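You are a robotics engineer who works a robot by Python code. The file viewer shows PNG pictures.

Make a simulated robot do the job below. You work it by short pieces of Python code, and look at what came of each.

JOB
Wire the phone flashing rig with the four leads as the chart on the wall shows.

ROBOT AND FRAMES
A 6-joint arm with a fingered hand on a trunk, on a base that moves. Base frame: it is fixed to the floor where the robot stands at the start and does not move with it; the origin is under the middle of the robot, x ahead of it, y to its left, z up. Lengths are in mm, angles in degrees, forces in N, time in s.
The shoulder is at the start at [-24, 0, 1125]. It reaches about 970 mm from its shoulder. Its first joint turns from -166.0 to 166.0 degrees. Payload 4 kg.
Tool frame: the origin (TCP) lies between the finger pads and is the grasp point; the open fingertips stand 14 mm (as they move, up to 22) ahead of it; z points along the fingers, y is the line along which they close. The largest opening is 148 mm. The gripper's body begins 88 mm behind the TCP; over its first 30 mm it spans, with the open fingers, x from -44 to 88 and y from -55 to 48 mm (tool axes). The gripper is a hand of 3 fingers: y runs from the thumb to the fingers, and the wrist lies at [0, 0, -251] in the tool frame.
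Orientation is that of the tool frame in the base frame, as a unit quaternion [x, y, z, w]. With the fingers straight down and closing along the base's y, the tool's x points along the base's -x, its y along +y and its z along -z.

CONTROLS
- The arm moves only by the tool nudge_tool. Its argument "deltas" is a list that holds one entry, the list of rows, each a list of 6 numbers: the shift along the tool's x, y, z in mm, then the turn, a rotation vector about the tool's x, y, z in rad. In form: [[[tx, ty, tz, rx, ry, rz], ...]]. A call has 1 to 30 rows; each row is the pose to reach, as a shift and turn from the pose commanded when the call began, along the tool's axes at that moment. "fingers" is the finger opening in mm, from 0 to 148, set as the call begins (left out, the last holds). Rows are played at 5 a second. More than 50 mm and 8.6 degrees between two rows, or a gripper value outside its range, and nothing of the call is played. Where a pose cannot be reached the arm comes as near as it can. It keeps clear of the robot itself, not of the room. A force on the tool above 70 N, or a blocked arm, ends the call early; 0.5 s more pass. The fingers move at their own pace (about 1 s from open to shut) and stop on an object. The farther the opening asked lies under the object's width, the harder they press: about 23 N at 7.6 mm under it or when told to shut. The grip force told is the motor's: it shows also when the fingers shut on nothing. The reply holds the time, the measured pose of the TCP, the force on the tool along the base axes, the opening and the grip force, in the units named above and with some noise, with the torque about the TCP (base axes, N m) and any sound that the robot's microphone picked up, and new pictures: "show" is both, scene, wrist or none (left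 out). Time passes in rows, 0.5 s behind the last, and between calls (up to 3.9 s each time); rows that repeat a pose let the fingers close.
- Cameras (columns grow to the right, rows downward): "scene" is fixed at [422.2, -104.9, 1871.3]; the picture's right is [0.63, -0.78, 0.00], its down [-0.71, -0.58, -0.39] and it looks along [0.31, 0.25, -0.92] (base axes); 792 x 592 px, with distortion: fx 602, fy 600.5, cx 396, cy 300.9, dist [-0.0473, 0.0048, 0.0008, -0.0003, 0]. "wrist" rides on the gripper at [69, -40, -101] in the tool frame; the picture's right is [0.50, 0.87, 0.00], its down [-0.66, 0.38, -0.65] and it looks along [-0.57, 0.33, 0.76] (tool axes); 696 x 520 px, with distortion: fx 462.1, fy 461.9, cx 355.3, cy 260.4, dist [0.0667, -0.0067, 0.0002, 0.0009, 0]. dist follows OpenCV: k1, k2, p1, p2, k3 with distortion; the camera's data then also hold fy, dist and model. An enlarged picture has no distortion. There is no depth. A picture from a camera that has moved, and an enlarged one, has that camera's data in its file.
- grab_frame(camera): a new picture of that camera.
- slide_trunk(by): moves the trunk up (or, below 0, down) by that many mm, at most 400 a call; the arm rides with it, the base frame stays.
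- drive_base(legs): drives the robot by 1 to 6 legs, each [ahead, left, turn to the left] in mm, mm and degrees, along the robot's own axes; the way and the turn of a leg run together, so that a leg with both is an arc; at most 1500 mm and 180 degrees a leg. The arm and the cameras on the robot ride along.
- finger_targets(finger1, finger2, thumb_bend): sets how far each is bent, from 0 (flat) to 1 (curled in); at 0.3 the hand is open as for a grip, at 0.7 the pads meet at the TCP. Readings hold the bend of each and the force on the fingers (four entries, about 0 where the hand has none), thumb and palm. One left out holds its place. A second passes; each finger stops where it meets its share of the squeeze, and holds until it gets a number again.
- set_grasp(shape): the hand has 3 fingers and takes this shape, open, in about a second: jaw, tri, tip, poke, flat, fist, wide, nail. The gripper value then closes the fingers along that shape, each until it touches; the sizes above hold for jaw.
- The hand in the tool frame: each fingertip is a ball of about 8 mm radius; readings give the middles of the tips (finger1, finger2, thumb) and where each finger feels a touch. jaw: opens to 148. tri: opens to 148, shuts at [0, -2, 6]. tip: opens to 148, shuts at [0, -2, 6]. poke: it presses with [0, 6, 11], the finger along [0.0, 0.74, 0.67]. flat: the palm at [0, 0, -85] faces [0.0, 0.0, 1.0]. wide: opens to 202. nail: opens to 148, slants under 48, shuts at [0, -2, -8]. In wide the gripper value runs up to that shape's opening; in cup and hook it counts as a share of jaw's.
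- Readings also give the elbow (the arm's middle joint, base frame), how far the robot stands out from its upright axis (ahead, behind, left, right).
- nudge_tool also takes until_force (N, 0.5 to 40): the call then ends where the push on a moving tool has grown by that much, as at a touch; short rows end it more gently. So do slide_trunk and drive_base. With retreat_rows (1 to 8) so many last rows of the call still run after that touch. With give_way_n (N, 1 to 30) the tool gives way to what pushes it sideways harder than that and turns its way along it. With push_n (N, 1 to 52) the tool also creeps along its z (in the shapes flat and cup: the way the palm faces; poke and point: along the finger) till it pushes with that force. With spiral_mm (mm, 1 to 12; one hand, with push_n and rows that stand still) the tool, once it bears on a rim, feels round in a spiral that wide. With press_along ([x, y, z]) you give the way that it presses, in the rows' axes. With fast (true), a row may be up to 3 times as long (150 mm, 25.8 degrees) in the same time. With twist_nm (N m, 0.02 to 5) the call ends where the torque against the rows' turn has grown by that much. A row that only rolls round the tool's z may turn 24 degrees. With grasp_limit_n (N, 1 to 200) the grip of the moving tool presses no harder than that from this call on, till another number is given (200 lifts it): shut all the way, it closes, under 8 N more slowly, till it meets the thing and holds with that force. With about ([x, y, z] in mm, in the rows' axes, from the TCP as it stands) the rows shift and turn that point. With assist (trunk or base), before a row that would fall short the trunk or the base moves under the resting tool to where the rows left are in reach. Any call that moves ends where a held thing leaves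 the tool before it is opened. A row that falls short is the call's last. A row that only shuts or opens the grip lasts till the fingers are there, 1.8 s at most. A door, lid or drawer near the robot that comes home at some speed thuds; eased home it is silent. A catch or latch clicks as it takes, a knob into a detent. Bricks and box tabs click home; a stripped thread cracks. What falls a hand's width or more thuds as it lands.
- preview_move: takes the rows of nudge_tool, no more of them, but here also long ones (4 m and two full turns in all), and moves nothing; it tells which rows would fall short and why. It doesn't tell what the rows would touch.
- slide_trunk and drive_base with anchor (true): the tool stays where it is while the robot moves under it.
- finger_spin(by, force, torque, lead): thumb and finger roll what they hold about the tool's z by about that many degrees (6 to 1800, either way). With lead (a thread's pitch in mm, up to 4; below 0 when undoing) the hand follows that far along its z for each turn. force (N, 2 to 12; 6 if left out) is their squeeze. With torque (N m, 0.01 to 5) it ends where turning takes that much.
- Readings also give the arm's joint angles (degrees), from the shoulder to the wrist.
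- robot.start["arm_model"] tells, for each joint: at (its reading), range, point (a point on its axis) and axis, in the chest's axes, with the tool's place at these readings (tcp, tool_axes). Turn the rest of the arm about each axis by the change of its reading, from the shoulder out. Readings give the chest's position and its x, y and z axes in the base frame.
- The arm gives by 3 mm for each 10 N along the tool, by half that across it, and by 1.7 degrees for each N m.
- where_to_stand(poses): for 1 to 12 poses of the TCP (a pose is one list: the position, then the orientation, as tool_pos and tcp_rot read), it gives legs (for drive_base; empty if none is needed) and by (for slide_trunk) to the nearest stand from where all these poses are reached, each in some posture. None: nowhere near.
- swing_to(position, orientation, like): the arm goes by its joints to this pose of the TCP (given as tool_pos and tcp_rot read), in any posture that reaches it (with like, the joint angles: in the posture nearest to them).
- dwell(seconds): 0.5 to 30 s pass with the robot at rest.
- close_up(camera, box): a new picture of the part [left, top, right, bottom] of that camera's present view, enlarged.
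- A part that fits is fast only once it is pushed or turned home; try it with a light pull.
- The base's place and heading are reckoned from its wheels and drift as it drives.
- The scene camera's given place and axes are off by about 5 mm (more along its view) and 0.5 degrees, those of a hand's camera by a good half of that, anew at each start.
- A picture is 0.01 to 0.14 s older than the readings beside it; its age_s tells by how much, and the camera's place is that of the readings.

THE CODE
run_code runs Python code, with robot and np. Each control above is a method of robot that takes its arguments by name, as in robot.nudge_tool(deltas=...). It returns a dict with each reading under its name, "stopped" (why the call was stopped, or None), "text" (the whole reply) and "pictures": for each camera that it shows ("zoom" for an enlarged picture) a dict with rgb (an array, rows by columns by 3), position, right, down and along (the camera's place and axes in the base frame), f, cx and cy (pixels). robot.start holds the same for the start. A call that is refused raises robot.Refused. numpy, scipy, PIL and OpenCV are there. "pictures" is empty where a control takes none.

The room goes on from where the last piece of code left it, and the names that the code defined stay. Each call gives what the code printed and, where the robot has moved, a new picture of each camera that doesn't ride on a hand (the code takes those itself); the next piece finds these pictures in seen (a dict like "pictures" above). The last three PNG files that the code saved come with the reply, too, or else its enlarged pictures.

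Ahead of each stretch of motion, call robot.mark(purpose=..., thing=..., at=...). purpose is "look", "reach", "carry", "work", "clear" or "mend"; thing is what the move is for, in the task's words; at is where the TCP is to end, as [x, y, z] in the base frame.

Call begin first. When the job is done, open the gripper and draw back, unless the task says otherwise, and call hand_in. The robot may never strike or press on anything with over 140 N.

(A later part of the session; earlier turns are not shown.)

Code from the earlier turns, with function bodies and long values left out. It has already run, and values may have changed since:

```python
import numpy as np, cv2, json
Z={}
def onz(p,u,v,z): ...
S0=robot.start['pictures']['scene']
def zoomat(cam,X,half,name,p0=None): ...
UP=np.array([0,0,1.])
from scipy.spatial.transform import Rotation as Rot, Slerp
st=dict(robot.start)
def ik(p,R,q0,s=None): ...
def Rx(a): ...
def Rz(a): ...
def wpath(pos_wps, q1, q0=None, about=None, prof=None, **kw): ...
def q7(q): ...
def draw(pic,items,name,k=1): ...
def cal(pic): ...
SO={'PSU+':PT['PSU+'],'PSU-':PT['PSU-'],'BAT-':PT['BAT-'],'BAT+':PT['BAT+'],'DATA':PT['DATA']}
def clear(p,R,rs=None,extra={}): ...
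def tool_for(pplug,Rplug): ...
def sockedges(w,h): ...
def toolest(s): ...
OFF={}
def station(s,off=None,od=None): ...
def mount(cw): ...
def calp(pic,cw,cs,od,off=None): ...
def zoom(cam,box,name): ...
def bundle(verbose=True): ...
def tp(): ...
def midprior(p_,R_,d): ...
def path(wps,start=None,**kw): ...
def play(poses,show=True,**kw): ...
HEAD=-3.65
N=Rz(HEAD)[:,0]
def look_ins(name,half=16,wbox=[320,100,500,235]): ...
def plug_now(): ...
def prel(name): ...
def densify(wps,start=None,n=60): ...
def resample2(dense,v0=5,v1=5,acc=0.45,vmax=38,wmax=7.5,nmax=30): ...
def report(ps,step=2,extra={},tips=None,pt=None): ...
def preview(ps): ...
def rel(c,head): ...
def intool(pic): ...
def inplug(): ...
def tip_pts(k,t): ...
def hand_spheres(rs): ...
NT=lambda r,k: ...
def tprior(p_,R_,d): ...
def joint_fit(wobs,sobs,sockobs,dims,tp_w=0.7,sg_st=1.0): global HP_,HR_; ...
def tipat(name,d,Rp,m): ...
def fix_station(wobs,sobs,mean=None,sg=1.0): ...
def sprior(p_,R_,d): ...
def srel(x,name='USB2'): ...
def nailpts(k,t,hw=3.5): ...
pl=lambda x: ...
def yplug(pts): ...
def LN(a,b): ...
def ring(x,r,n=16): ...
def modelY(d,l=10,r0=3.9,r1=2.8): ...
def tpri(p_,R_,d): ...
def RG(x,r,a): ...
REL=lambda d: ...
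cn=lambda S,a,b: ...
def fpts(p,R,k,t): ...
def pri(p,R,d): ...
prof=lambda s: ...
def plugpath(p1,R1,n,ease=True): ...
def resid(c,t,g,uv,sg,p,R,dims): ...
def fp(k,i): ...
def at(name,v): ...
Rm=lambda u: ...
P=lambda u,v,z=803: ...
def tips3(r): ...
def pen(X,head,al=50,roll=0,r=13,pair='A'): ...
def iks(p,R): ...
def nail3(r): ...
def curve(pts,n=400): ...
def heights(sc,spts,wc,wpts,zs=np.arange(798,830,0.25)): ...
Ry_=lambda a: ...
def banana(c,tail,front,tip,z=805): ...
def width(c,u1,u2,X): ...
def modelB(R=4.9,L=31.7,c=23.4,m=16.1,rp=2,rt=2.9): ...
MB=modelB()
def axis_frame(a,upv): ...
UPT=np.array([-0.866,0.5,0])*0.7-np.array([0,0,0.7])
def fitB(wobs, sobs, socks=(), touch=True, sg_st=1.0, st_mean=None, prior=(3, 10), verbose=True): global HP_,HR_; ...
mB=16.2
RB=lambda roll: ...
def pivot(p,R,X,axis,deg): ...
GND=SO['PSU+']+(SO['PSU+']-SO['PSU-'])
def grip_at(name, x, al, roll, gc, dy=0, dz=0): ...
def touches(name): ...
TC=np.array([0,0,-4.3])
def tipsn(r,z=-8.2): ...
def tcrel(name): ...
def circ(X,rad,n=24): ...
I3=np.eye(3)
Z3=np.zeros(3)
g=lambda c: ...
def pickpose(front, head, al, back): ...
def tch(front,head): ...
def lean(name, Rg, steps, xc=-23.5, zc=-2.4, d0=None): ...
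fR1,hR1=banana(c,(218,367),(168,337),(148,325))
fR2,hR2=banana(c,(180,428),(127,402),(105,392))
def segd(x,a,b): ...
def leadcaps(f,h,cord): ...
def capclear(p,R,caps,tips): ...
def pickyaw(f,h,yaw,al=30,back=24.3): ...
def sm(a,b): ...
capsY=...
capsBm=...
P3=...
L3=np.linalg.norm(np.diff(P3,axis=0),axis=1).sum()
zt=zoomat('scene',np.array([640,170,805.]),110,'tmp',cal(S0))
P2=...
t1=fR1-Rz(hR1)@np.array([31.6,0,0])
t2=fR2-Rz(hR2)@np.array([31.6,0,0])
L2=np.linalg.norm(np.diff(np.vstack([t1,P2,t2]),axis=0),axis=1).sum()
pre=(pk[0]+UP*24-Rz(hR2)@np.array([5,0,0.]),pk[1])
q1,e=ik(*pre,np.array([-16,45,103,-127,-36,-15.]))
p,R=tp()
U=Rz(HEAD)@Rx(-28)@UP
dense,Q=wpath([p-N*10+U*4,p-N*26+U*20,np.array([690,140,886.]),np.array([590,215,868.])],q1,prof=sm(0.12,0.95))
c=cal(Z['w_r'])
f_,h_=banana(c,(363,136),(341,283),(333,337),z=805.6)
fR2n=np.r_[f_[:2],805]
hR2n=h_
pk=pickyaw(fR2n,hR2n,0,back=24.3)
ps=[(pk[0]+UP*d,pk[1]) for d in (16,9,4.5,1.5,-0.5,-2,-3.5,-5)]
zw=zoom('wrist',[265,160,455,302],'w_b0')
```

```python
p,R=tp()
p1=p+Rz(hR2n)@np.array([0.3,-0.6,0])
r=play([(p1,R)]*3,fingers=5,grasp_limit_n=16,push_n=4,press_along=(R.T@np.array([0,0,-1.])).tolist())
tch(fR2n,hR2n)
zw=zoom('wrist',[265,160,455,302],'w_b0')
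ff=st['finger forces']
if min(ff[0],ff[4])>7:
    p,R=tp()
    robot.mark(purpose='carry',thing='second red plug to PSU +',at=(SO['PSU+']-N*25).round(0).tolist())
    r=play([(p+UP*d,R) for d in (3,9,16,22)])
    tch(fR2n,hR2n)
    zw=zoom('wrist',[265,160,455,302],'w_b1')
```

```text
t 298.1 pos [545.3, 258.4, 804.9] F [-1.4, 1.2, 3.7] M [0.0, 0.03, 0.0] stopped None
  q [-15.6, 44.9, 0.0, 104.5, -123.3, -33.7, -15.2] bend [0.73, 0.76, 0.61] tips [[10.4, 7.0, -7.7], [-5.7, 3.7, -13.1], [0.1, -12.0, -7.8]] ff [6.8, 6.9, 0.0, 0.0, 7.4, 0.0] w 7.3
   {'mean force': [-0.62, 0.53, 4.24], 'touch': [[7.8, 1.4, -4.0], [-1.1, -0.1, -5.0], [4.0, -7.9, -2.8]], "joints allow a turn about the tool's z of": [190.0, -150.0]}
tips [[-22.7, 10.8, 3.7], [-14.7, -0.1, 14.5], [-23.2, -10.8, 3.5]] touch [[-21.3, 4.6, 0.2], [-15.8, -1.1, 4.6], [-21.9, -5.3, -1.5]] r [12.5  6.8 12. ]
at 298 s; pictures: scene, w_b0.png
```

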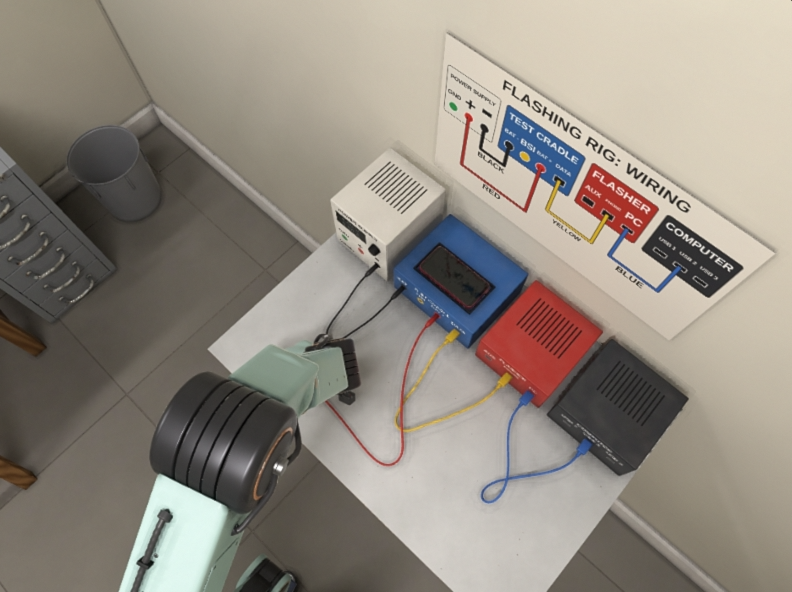

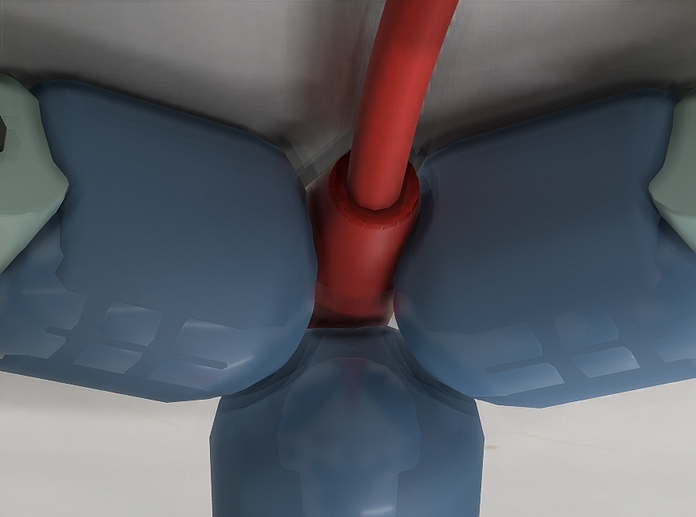

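```python
p,R=tp()
r=play([(p,R)]*3,fingers=4,grasp_limit_n=16,push_n=5,press_along=(R.T@np.array([0,0,-1.])).tolist())
tch(fR2n,hR2n)
zw=zoom('wrist',[265,160,455,302],'w_b0')
p,R=tp()
robot.mark(purpose='carry',thing='second red plug to PSU +',at=(SO['PSU+']-N*25).round(0).tolist())
r=play([(p+UP*d,R) for d in (3,9,16,22)])
tch(fR2n,hR2n)
zw=zoom('wrist',[265,160,455,302],'w_b1')
```

```text
t 299.1 pos [545.4, 258.5, 805.0] F [-0.7, -0.3, 4.0] M [0.03, 0.0, -0.04] stopped None
  q [-15.6, 44.9, 0.0, 104.5, -123.4, -33.7, -15.0] bend [0.73, 0.76, 0.61] tips [[10.4, 7.0, -7.7], [-7.1, 4.4, -10.3], [0.1, -12.0, -7.8]] ff [11.6, 12.1, 0.0, 0.0, 11.8, 0.1] w 7.4
   {'mean force': [-1.01, -0.38, 5.03], 'touch': [[7.9, -0.2, -2.4], [-1.7, 0.5, -5.0], [4.5, -6.8, -1.8]], "joints allow a turn about the tool's z of": [190.0, -150.0]}
tips [[-22.7, 10.8, 3.8], [-11.9, -0.2, 12.9], [-23.1, -10.9, 3.5]] touch [[-21.2, 3.3, -1.6], [-15.0, -0.9, 5.0], [-21.2, -4.1, -2.3]] r [12.5  8.4 12. ]
t 300.4 pos [543.6, 259.3, 825.6] F [-0.7, -0.1, 0.0] M [-0.02, 0.01, 0.03] stopped None
  q [-15.9, 42.2, 0.0, 105.4, -125.5, -34.6, -12.2] bend [0.73, 0.74, 0.61] tips [[9.6, 6.6, -7.8], [-6.4, 5.0, -8.6], [0.1, -12.0, -7.8]] ff [8.5, 1.8, 0.1, 0.1, 8.2, 0.0] w 7.4
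   {'touch': [[7.4, 0.2, -3.9], [-2.3, 0.9, -1.9], [3.0, -7.4, -2.7]], "joints allow a turn about the tool's z of": [180.0, -160.0]}
tips [[-21.0, 11.2, 24.6], [-10.0, 1.9, 31.8], [-21.8, -9.6, 24.0]] touch [[-20.1, 4.6, 20.6], [-11.5, 0.4, 23.2], [-19.5, -4.2, 19.5]] r [11.6  8.1 12. ]
at 300 s; pictures: scene, w_b0.png, w_b1.png
```

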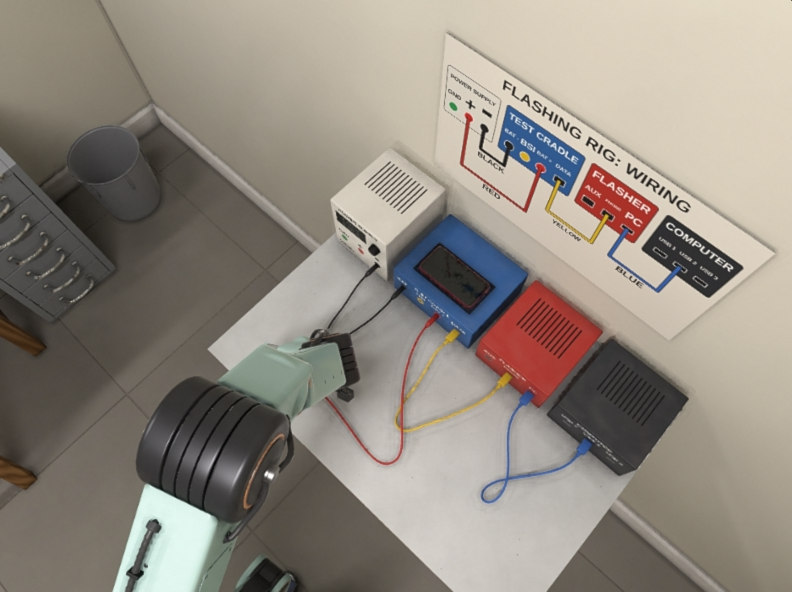

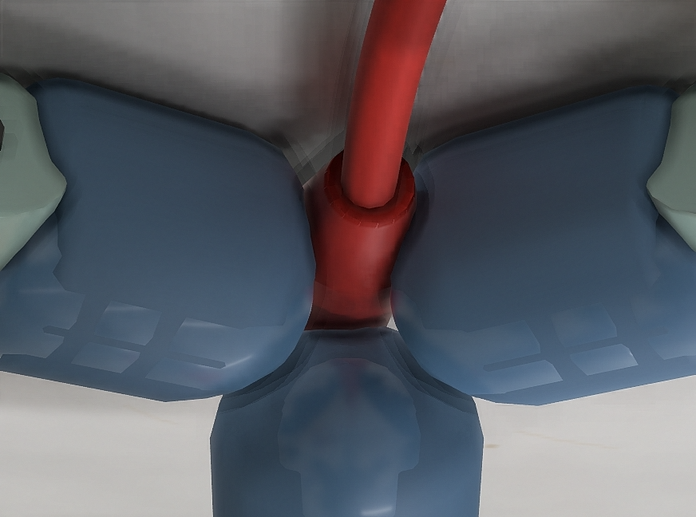

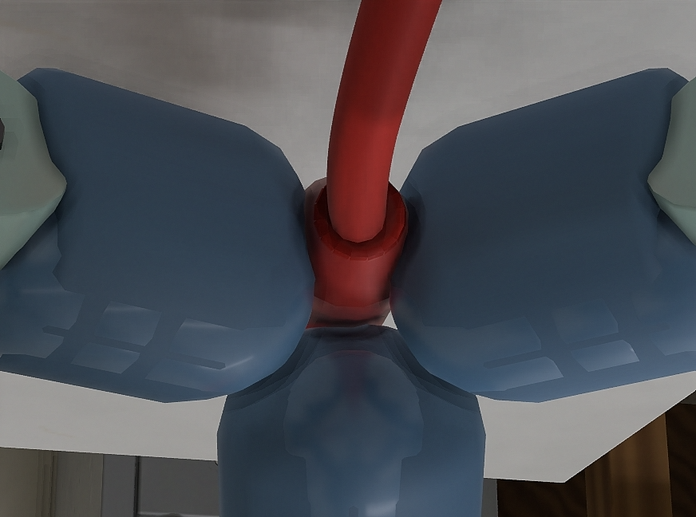

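```python
p,R=tp()
a=Rz(hR2n-4)@np.array([np.cos(np.radians(12)),0,-np.sin(np.radians(12))])
X=p+R@((np.array(st['touch'][0])+np.array(st['touch'][2]))/2)+UP*2.0
HP_=R.T@(X+a*22.5-p); HR_=axis_frame(R.T@a,UPT)
fitB([(Z['w_b1'],-31.6,(360,218),0.2),(Z['w_b1'],-23.4,(351,241),0.25)],[],prior=(1.5,6))
inplug(); pp,Rp=plug_now(); print(pp,Rot.from_matrix(Rp).as_euler('ZYX',degrees=True))
c=cal(Z['s_ov2']); bp=[onz(c,u,v,z) for u,v,z in [(393,96,841),(365,130,834),(340,168,822),(312,208,810),(285,243,803)]]; print([(Rz(-HEAD)@(x-SO['PSU+'])).round(0).tolist() for x in bp])
capsP=[(SO['PSU-'],SO['PSU-']-N*24,4.85),(SO['PSU-']-N*24,bp[0],3.8)]+[(a,b,2) for a,b in zip(bp[:-1],bp[1:])]
Rg=RB(-29)
goal=tipat('PSU+',-6,Rg,mB)
q1,e=ik(*goal,np.array([-37,67,57,-71,54,15.])); print(q1,e)
dense,Q=wpath([pp+np.array([5,3,22]),np.array([605,296,866.]),np.array([690,304,864.]),np.array([757,301,847.])],q1,about=HP_,prof=sm(0.04,0.9))
ps=resample2(dense,v0=5,v1=4,wmax=6.5,vmax=32)
for k,(a,B) in enumerate(ps):
    j=int(np.argmin([np.linalg.norm(d[0]-a) for d in dense])); cl=clear(a,B)
    if k%2==0 or k==len(ps)-1: print(k,(a+B@HP_).round(0),Rot.from_matrix(B@HR_).as_euler('ZYX',degrees=True).round(0),Q[j].round(0),cl['table'][0],capclear(a,B,capsP,st['fingertips'])[:2],{x:y for x,y in cl.items() if x!='table'})
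preview(ps)
P_=grip_at('PSU+',-23,57,-29,TC); print(clear(*P_,tipsn(12)),capclear(*P_,capsP,tipsn(15)))
```

```text
x [ 0.9 -0.1  0.7  1.1 -0.8] sd [1.1 0.9 1.1 1.6 1.7] 
res [ 0.2 -0.  -0.8 -0.2 -0.7 -1.   1.1] 
alpha_rel 42.7
tips [[-25.0, 10.2, 2.9], [-15.2, 1.5, 12.3], [-24.0, -10.7, 2.1]] touch [[-22.7, 3.7, -0.9], [-14.6, 0.1, 3.6], [-21.1, -5.0, -1.8]] tool z [0.68, 0.06, -0.73]
[542.5 273.6 821.5] [94.8 13.1 -1.2]
[[-32.0, -44.0, -1.0], [-58.0, -45.0, -8.0], [-83.0, -47.0, -20.0], [-111.0, -49.0, -32.0], [-137.0, -51.0, -39.0]]
[-36.8  63.   65.1 -73.4  48.7  16.8] 6.827635353119451e-06
0 [544. 274. 827.] [95. 13. -2.] [ -16.   41.  106. -126.  -35.  -12.] (26.0, 'thmid1.0') (75.6, 'thprox1.0') {}
2 [547. 277. 843.] [90. 14. -4.] [ -17.   38.  109. -123.  -30.  -11.] (42.1, 'f1mid1.0') (87.1, 'thmid0.6') {}
4 [571. 287. 859.] [79. 16. -9.] [ -21.   35.  111. -117.  -20.   -7.] (56.6, 'f1mid1.0') (86.6, 'thmid1.0') {}
6 [604. 296. 866.] [ 66.  17. -15.] [ -25.   34.  111. -109.   -8.   -3.] (61.3, 'f1mid1.0') (80.8, 'thmid1.0') {}
8 [632. 300. 866.] [ 52.  17. -21.] [ -29.   36.  109. -101.    4.    1.] (58.6, 'f1mid1.0') (75.2, 'thdist0.8') {}
10 [661. 303. 865.] [ 39.  15. -26.] [-33.  39. 104. -94.  16.   5.] (54.7, 'f1mid1.0') (69.3, 'thdist1.0') {}
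12 [690. 304. 864.] [ 26.  12. -29.] [-35.  44.  97. -87.  26.   9.] (49.9, 'f1mid1.0') (62.9, 'thdist1.0') {}
14 [718. 303. 859.] [ 13.   8. -31.] [-37.  50.  88. -81.  37.  13.] (41.1, 'f1mid1.0') (50.8, 'thdist0.8') {}
16 [747. 302. 850.] [  2.   4. -31.] [-38.  57.  75. -75.  46.  16.] (28.6, 'f1mid1.0') (34.2, 'thmid1.0') {}
18 [768. 300. 844.] [ -3.   1. -30.] [-37.  61.  68. -73.  49.  17.] (22.1, 'f1mid1.0') (22.1, 'thmid1.0') {}
20 [781. 299. 842.] [ -4.   0. -29.] [-37.  63.  65. -73.  49.  17.] (18.9, 'f1mid1.0') (16.2, 'thmid1.0') {'psu': (14.0, 'f2mid1.0')}
21 every row is in reach
{'table': [(3.6, 'cam'), (5.8, 'f1prox1.0'), (6.8, 'f1mid0.0'), (11.5, 'f1dist0.0')], 'psu': (2.5, 'f2mid1.0')} (4.4, 'thmid1.0', 1)
at 300 s; pictures: scene
```

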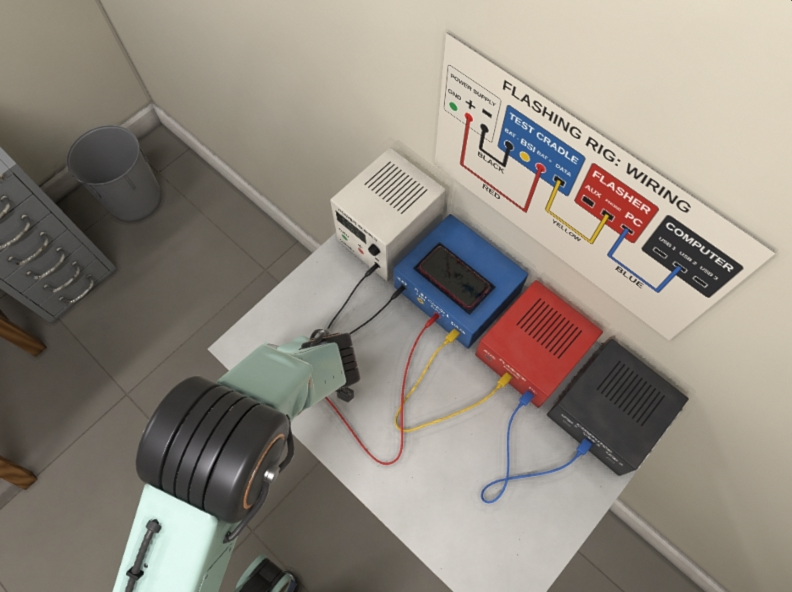

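```python
r=play(ps)
zw=zoom('wrist',[301,185,417,272],'w_c3')
zw2=zoom('wrist',[120,90,600,449],'w_c2')
zb=zoomat('scene',SO['PSU+']-N*22,22,'s_c',cal(S0))
```

```text
t 305.1 pos [766.4, 300.6, 843.6] F [0.5, -0.8, 0.0] M [-0.02, 0.02, -0.04] stopped None
  q [-36.6, 62.9, 0.0, 65.2, -73.4, 48.4, 16.8] bend [0.73, 0.74, 0.61] tips [[9.6, 6.6, -7.8], [-7.5, 4.6, -8.8], [0.1, -12.1, -8.9]] ff [8.4, 1.1, 0.1, 0.1, 9.1, 0.0] w 7.4
   {'touch': [[7.9, -0.4, -3.6], [-3.7, 2.2, -1.4], [4.2, -7.1, -3.8]], "joints allow a turn about the tool's z of": [150.0, -190.0]}
at 305 s; pictures: scene, w_c3.png, w_c2.png, s_c.png
```

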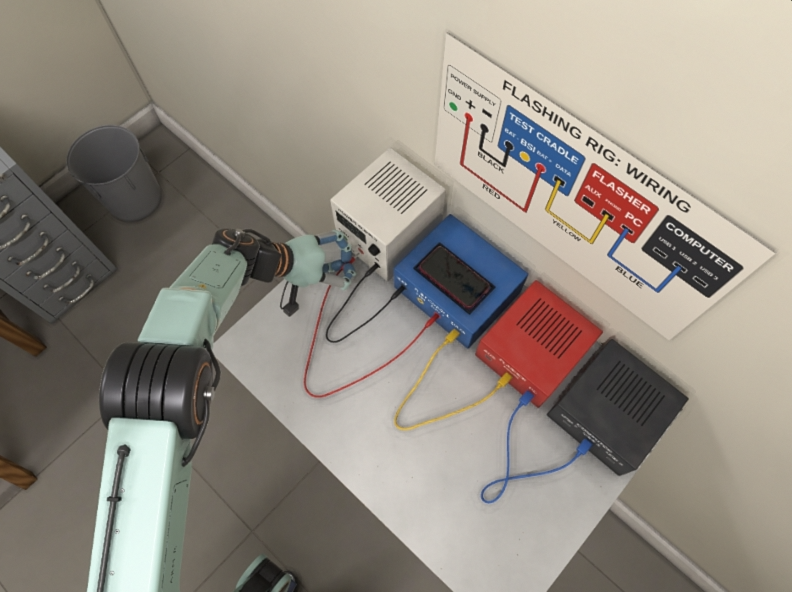

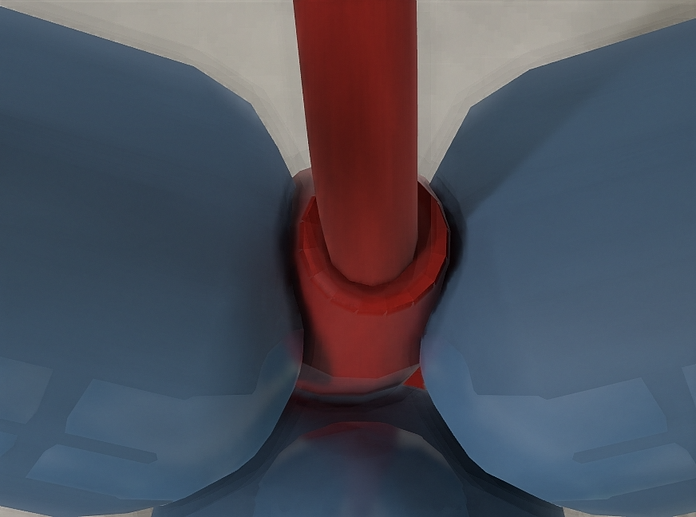

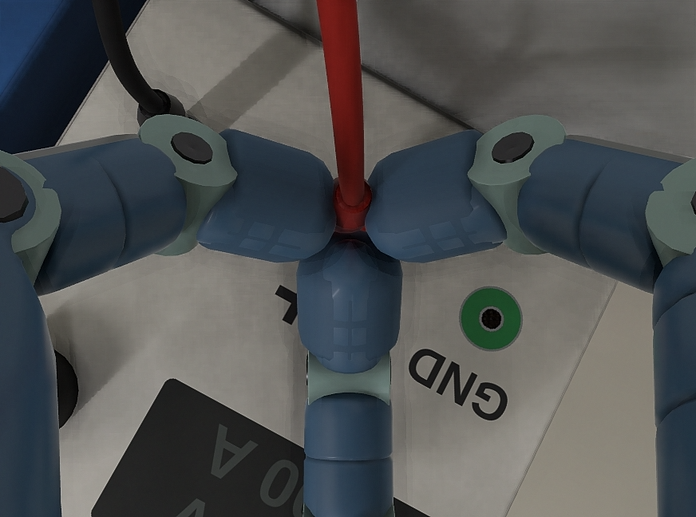

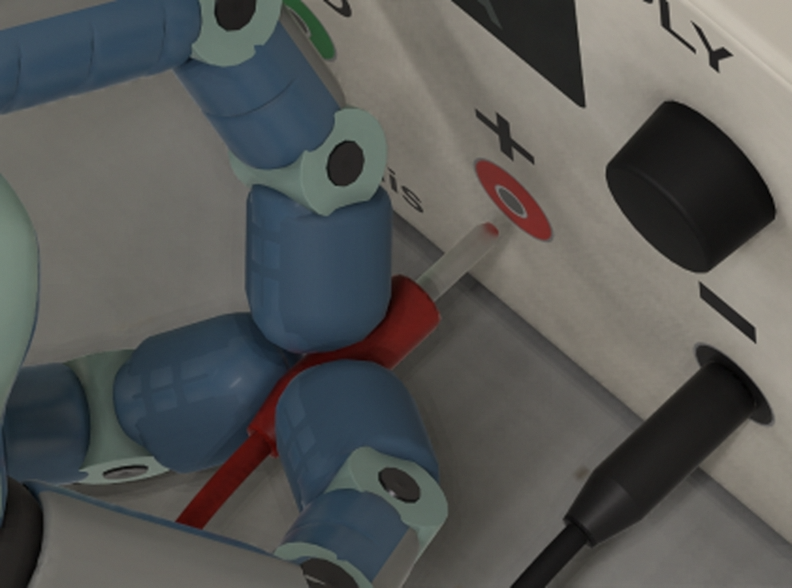

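```python
fitB([(Z['w_c3'],-31.6,(374,241),0.1),(Z['w_c3'],-23.4,(358,268),0.15)],[(Z['s_c'],-31.6,(263,441),0.3),(Z['s_c'],0,(415,302),0.25),(Z['s_c'],16.2,(497,226),0.4)],socks=[(Z['w_c2'],GND,(490.5,318.5))],st_mean=(-0.5,-1.8,-1.0),prior=(2,5))
inplug(); prel('PSU+'); pp,Rp=plug_now(); print('tip',Rz(-HEAD)@(pp+Rp[:,0]*mB-SO['PSU+'])); print(OFF[st['time']])
draw(g(intool(Z['w_c3'])),[(MB,HP_,HR_)],'d1.png',2)
draw(g(cal(Z['s_c'])),[(MB,pp,Rp),(circ(SO['PSU+'],7.5),Z3,I3)],'d2.png',2)
for d in (4,6): print(d,clear(*tipat('PSU+',d,Rg,mB)))
```

```text
x [-0.5  1.   0.9  2.   1.  -0.8 -1.5 -1.2] sd [0.5 0.4 0.6 0.7 0.8 0.7 0.2 0.2] 
res [-0.1 -0.2 -0.2 -0.1 -0.9  0.1  0.8 -1.  -0.7  1.   0.2  0.2 -0.5 -0.5
  0.9] 
alpha_rel 44.9
tips [[-26.2, 10.0, 1.9], [-16.4, 0.3, 12.4], [-26.3, -11.0, 1.9]] touch [[-24.2, 3.2, -2.5], [-14.4, 0.3, 4.0], [-23.9, -4.5, -2.4]] tool z [0.71, 0.05, -0.71]
plug rel. socket (fwd,left,up) [-20.9  -0.9  -0.5] [ -3.7   2.3 -28.7]
tip [-4.7 -0.9 -1.2]
[-0.8 -1.5 -1.2  0.   0.   0. ]
4 {'table': [(17.7, 'f1mid1.0'), (18.8, 'f1dist0.0'), (18.9, 'f1prox1.0'), (35.8, 'cam')], 'psu': (6.0, 'f2mid1.0')}
6 {'table': [(17.7, 'f1mid1.0'), (18.8, 'f1dist0.0'), (18.9, 'f1prox1.0'), (35.8, 'cam')], 'psu': (4.0, 'f2mid1.0')}
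at 305 s; pictures: d1.png, d2.png
```

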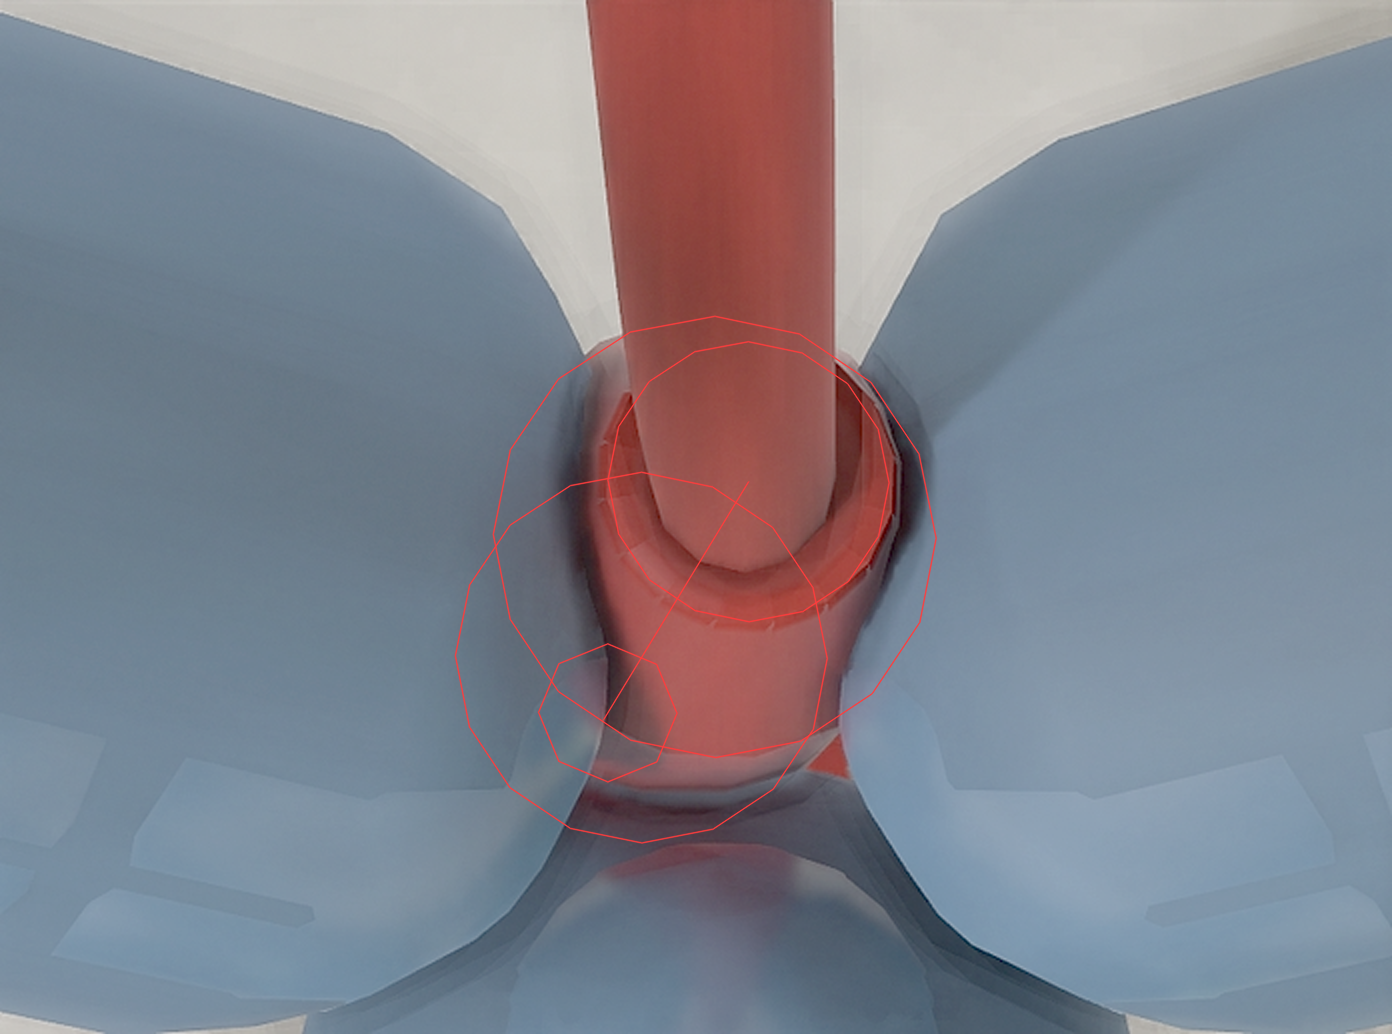

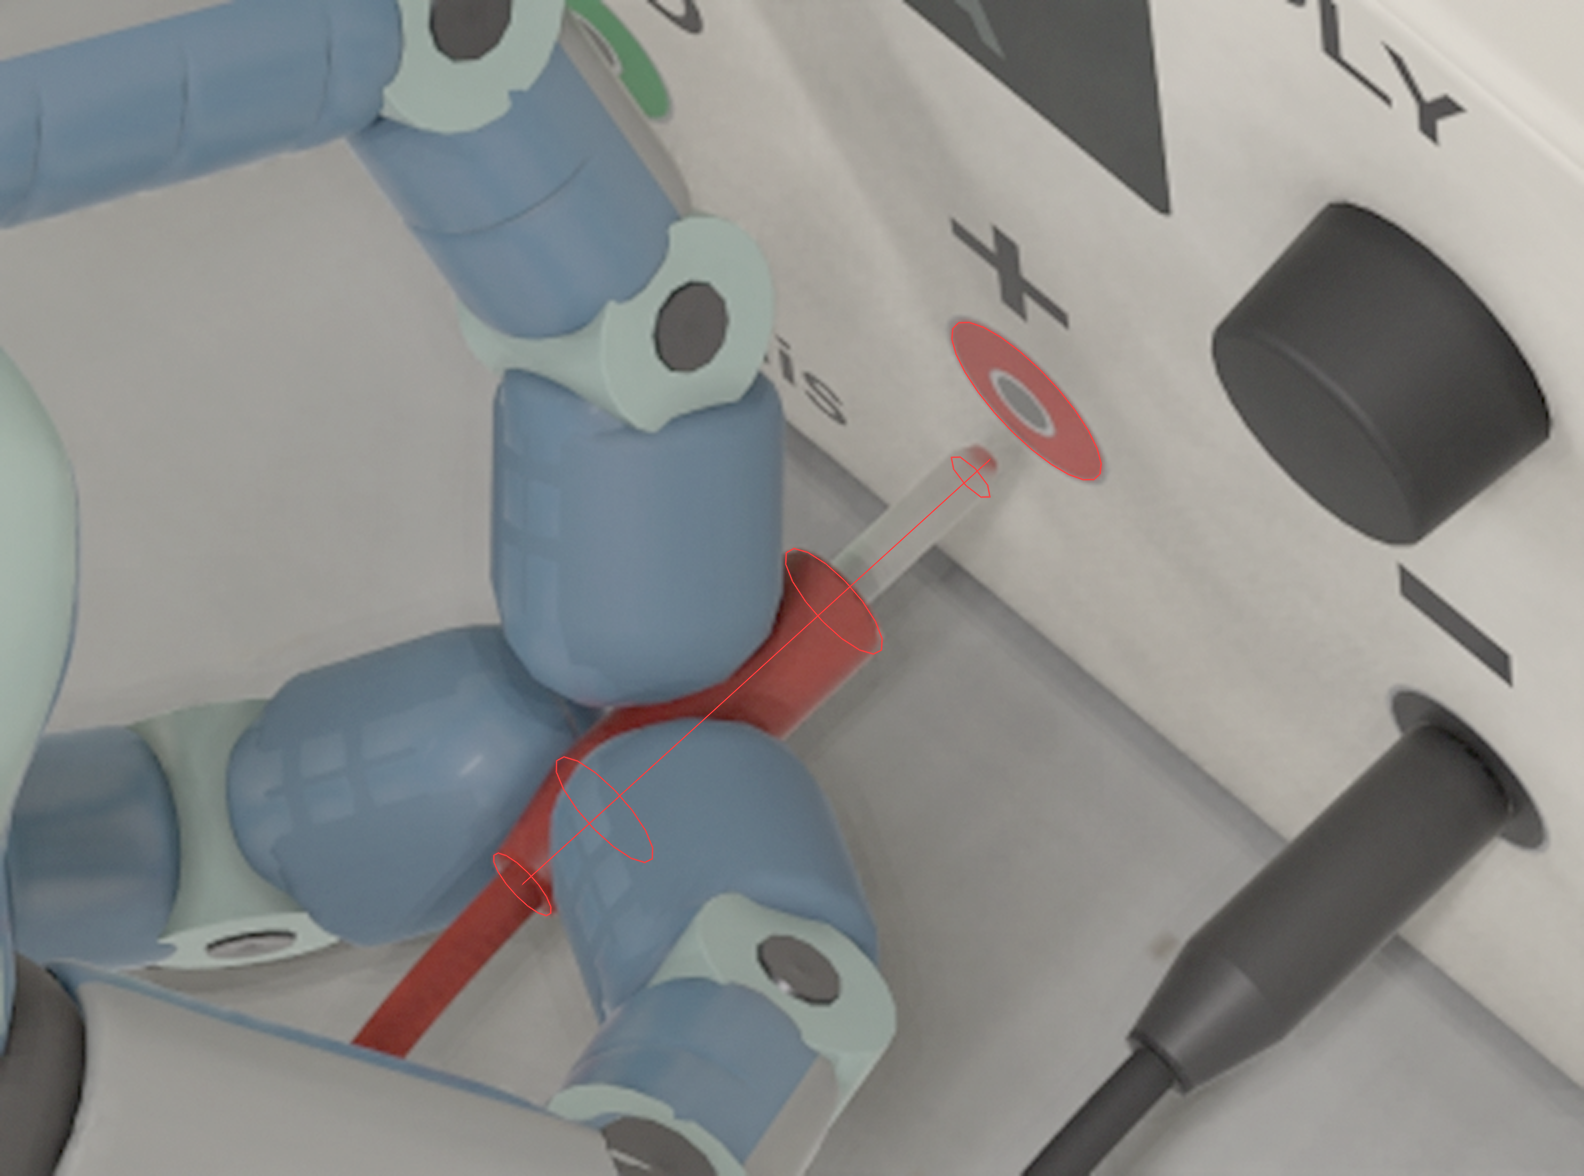

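```python
off=OFF[st['time']].copy()
robot.mark(purpose='work',thing='red plug into PSU +',at=tipat('PSU+',16,Rg,mB)[0].round(0).tolist())
ps=[tipat('PSU+',d,Rg,mB) for d in (-3.5,-1.5,0.5,3,5)]
r=play(ps,until_force=3.5); OFF[st['time']]=off
prel('PSU+'); tcrel('PSU+')
zw=zoom('wrist',[301,185,417,272],'w_c3')
zb=zoomat('scene',SO['PSU+']-N*22,22,'s_c',cal(S0))
```

```text
t 306.6 pos [775.4, 301.2, 842.7] F [-2.0, 0.2, 0.6] M [0.02, 0.01, 0.04] stopped None
  q [-36.5, 64.1, 0.0, 63.8, -76.2, 48.8, 19.1] bend [0.73, 0.74, 0.61] tips [[9.6, 6.6, -7.8], [-7.5, 4.6, -8.8], [0.1, -12.1, -8.9]] ff [9.2, 1.6, 0.0, 0.1, 9.6, 0.1] w 7.5
   {'touch': [[7.5, 0.6, -3.9], [-4.0, 2.1, -2.3], [4.3, -7.7, -3.8]], "joints allow a turn about the tool's z of": [150.0, -190.0]}
plug rel. socket (fwd,left,up) [-11.7   0.3  -0. ] [ -3.7   0.  -28.8]
TC [-31.1   1.6   2.7] F [-2.   0.1  0.6] touch [[-35.5, 2.9, -3.3], [-26.5, 2.6, 4.2], [-35.8, -5.4, -0.0]]
at 307 s; pictures: scene, w_c3.png, s_c.png
```

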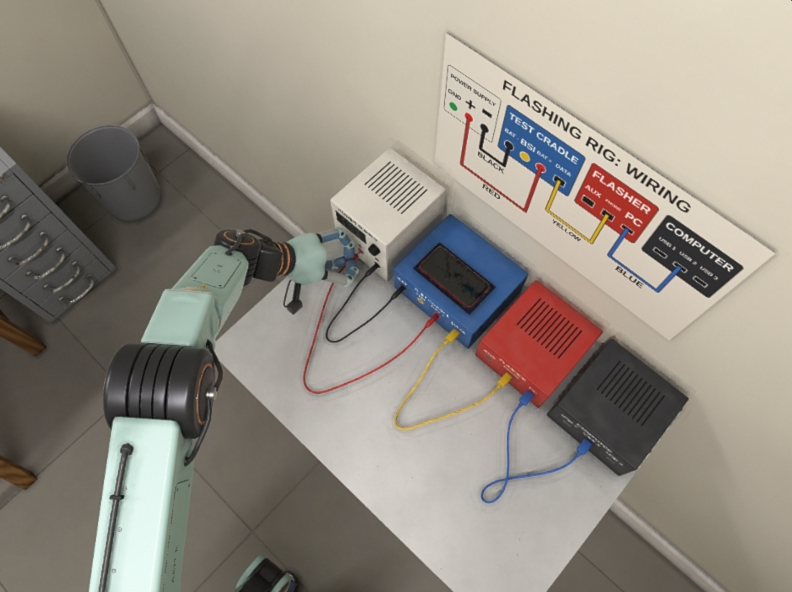

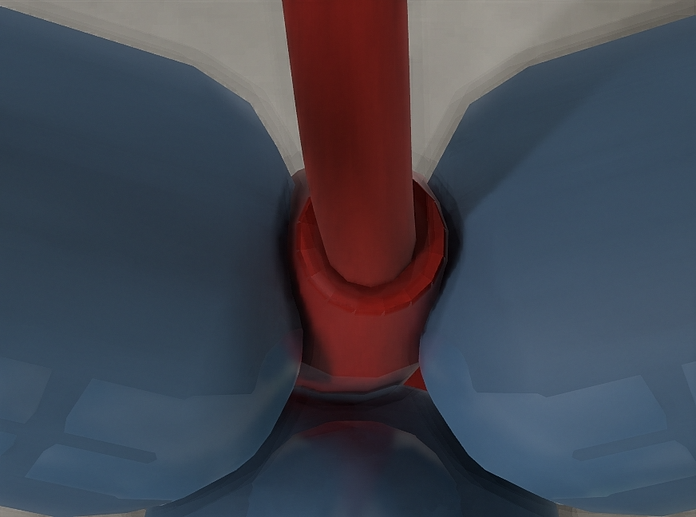

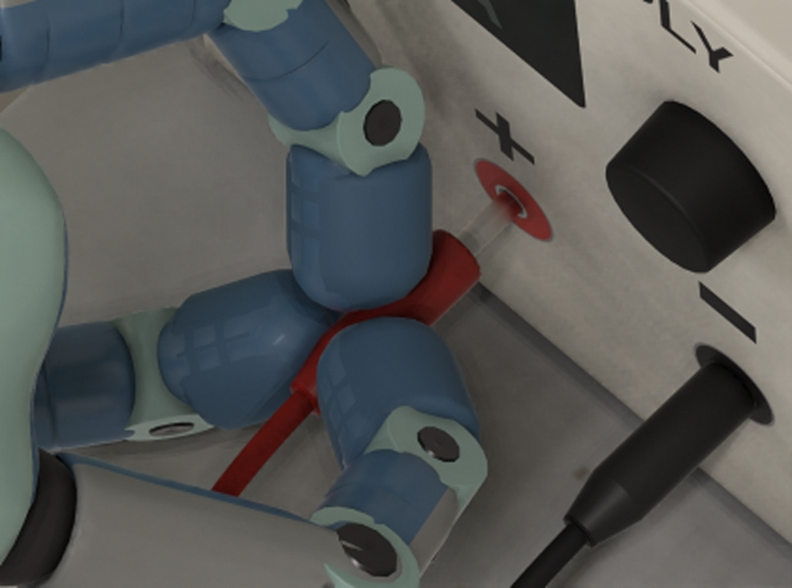

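```python
ps=lean('PSU+',Rg,[(0,2.5,0,0),(0.2,6,0,-0.1),(0.6,9.5,0,-0.2),(1.2,12,0,-0.3),(1.8,13.3,0,-0.3)],xc=-25,zc=-0.5)
print(clear(*ps[-1]),capclear(*ps[-1],capsP,st['fingertips'])); print(clear(ps[-1][0]+N*11,ps[-1][1]))
r=play(ps,until_force=5); OFF[st['time']]=off
tcrel('PSU+')
zw=zoom('wrist',[301,185,417,272],'w_c3')
zw2=zoom('wrist',[120,90,600,449],'w_c2')
zb=zoomat('scene',SO['PSU+']-N*22,22,'s_c',cal(S0))
```

```text
{'table': [(8.6, 'cam'), (9.7, 'f1prox1.0'), (10.7, 'f1mid0.0'), (15.2, 'f1dist0.0')], 'psu': (11.9, 'f2mid1.0')} (9.9, 'thmid1.0', 2)
{'table': [(8.6, 'cam'), (9.7, 'f1prox1.0'), (10.7, 'f1mid0.0'), (15.2, 'f1dist0.0')], 'psu': (0.9, 'f2mid1.0')}
t 308.1 pos [776.9, 301.4, 844.3] F [-3.9, -0.7, -0.5] M [-0.02, 0.03, -0.02] stopped None
  q [-36.8, 63.5, 0.0, 74.0, -102.0, 49.9, 42.6] bend [0.73, 0.76, 0.61] tips [[11.1, 6.4, -7.8], [-5.2, 2.7, -11.8], [-0.3, -11.8, -7.8]] ff [8.8, 0.6, 0.0, 0.0, 8.9, 0.1] w 7.2
   {'touch': [[8.2, 0.9, -3.0], [-0.3, -1.3, -5.3], [3.1, -7.2, -2.6]], "joints allow a turn about the tool's z of": [130.0, -210.0]}
TC [-30.4   1.6   3.7] F [-3.8 -0.9 -0.5] touch [[-33.1, 2.5, -4.2], [-31.3, 0.5, 4.5], [-31.9, -5.7, 0.6]]
at 308 s; pictures: scene, w_c3.png, w_c2.png, s_c.png
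```

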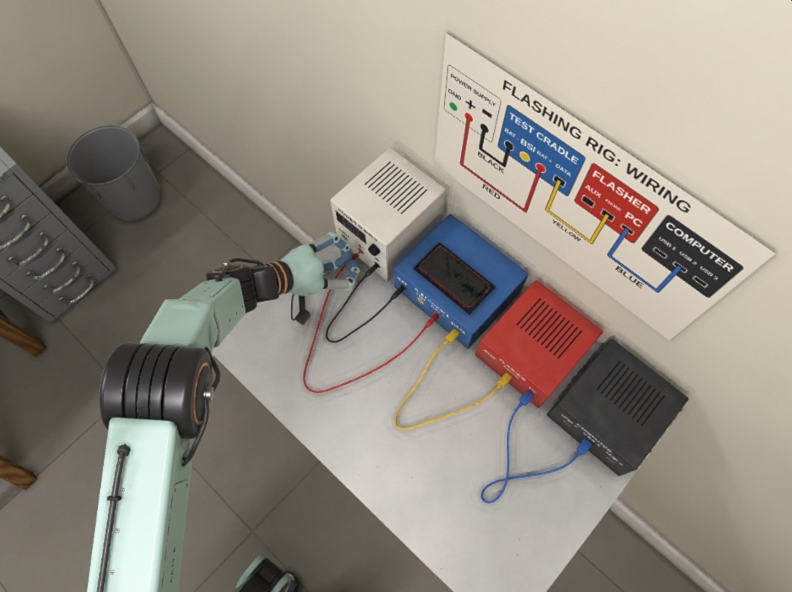

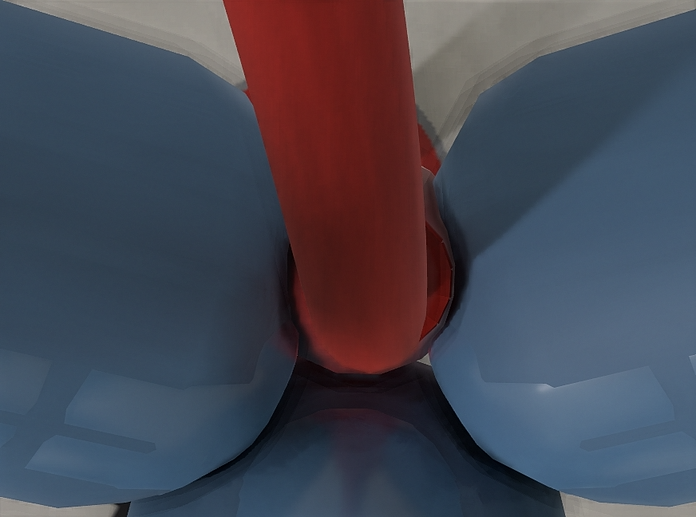

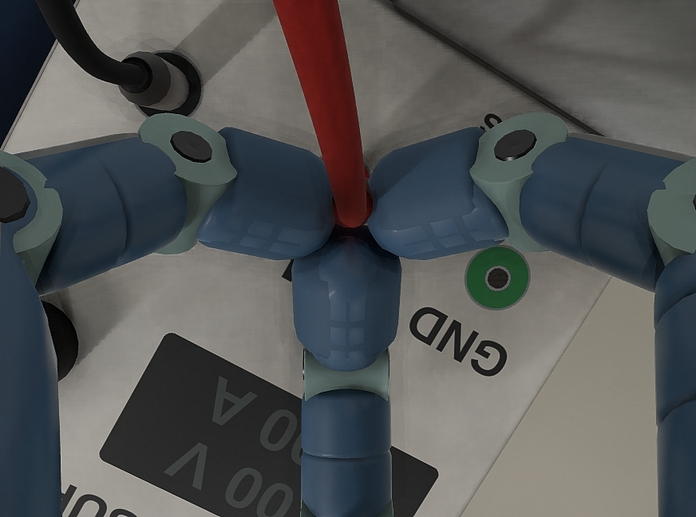

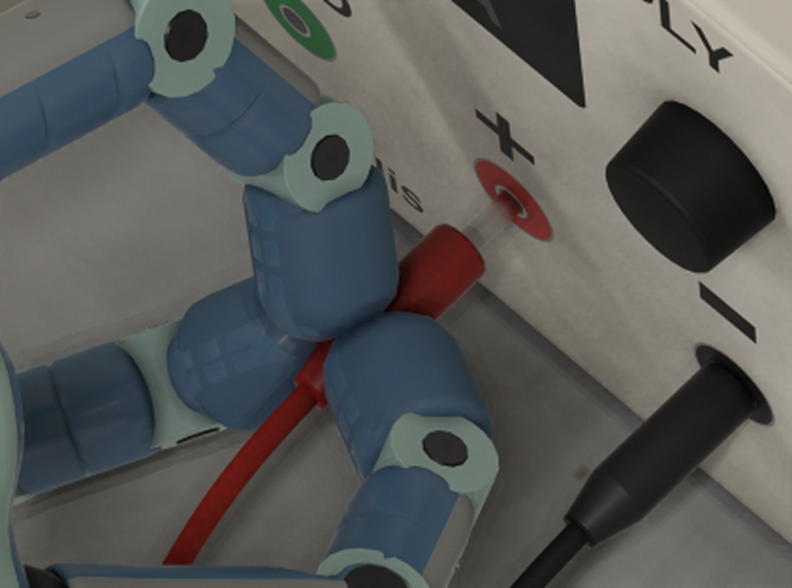

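```python
p,R=tp(); HP_=R.T@(SO['PSU+']-N*10.6-p); HR_=axis_frame(R.T@N,UPT)
fitB([(Z['w_c3'],-31.6,(380,284),0.2),(Z['w_c3'],-23.4,(362,263),0.3)],[(Z['s_c'],-31.6,(311,392),0.3),(Z['s_c'],0,(461,249),0.25)],socks=[(Z['w_c2'],GND,(497.5,278))],st_mean=off[:3],prior=(2,5))
inplug(); prel('PSU+'); pp,Rp=plug_now(); print('tip',Rz(-HEAD)@(pp+Rp[:,0]*mB-SO['PSU+']),'tail',Rz(-HEAD)@(pp-Rp[:,0]*31.6-SO['PSU+'])); print(OFF[st['time']],clear(*tp()))
draw(g(cal(Z['s_c'])),[(circ(SO['PSU+'],7.5)+circ(SO['PSU+']-N*10.6,4.85)+circ(SO['PSU+']-N*42.2,2.9),Z3,I3)],'d1.png',2)
draw(g(cal(Z['w_c3'])),[(circ(SO['PSU+'],7.9)+circ(SO['PSU+']-N*34,4.85)+circ(SO['PSU+']-N*42.2,2.9),Z3,I3)],'d2.png',2)
```

```text
x [ 0.3  0.7 -0.1  0.5  0.9 -0.5 -2.  -1.6] sd [0.7 0.5 0.7 1.  1.2 0.7 0.2 0.1] 
res [-0.6 -0.1  0.2 -0.1 -0.8  0.3  0.5 -0.3  0.  -0.   0.5  0.3  1.6] 
alpha_rel 58.9
tips [[-27.1, 10.2, 0.3], [-23.6, -0.8, 13.0], [-25.6, -11.2, 1.2]] touch [[-22.8, 4.2, -2.3], [-21.2, -1.8, 4.3], [-21.8, -5.3, -2.1]] tool z [0.86, 0.04, -0.52]
plug rel. socket (fwd,left,up) [-10.4   0.2  -0.6] [ -3.1   0.9 -29.2]
tip [ 5.8  0.3 -0.9] tail [-42.   -0.1  -0.1]
[-0.5 -2.  -1.6  0.   0.   0. ] {'table': [(8.8, 'cam'), (9.2, 'f1prox1.0'), (10.2, 'f1mid0.0'), (14.4, 'f1dist0.0')], 'psu': (13.6, 'f2mid1.0')}
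at 308 s; pictures: d1.png, d2.png
```

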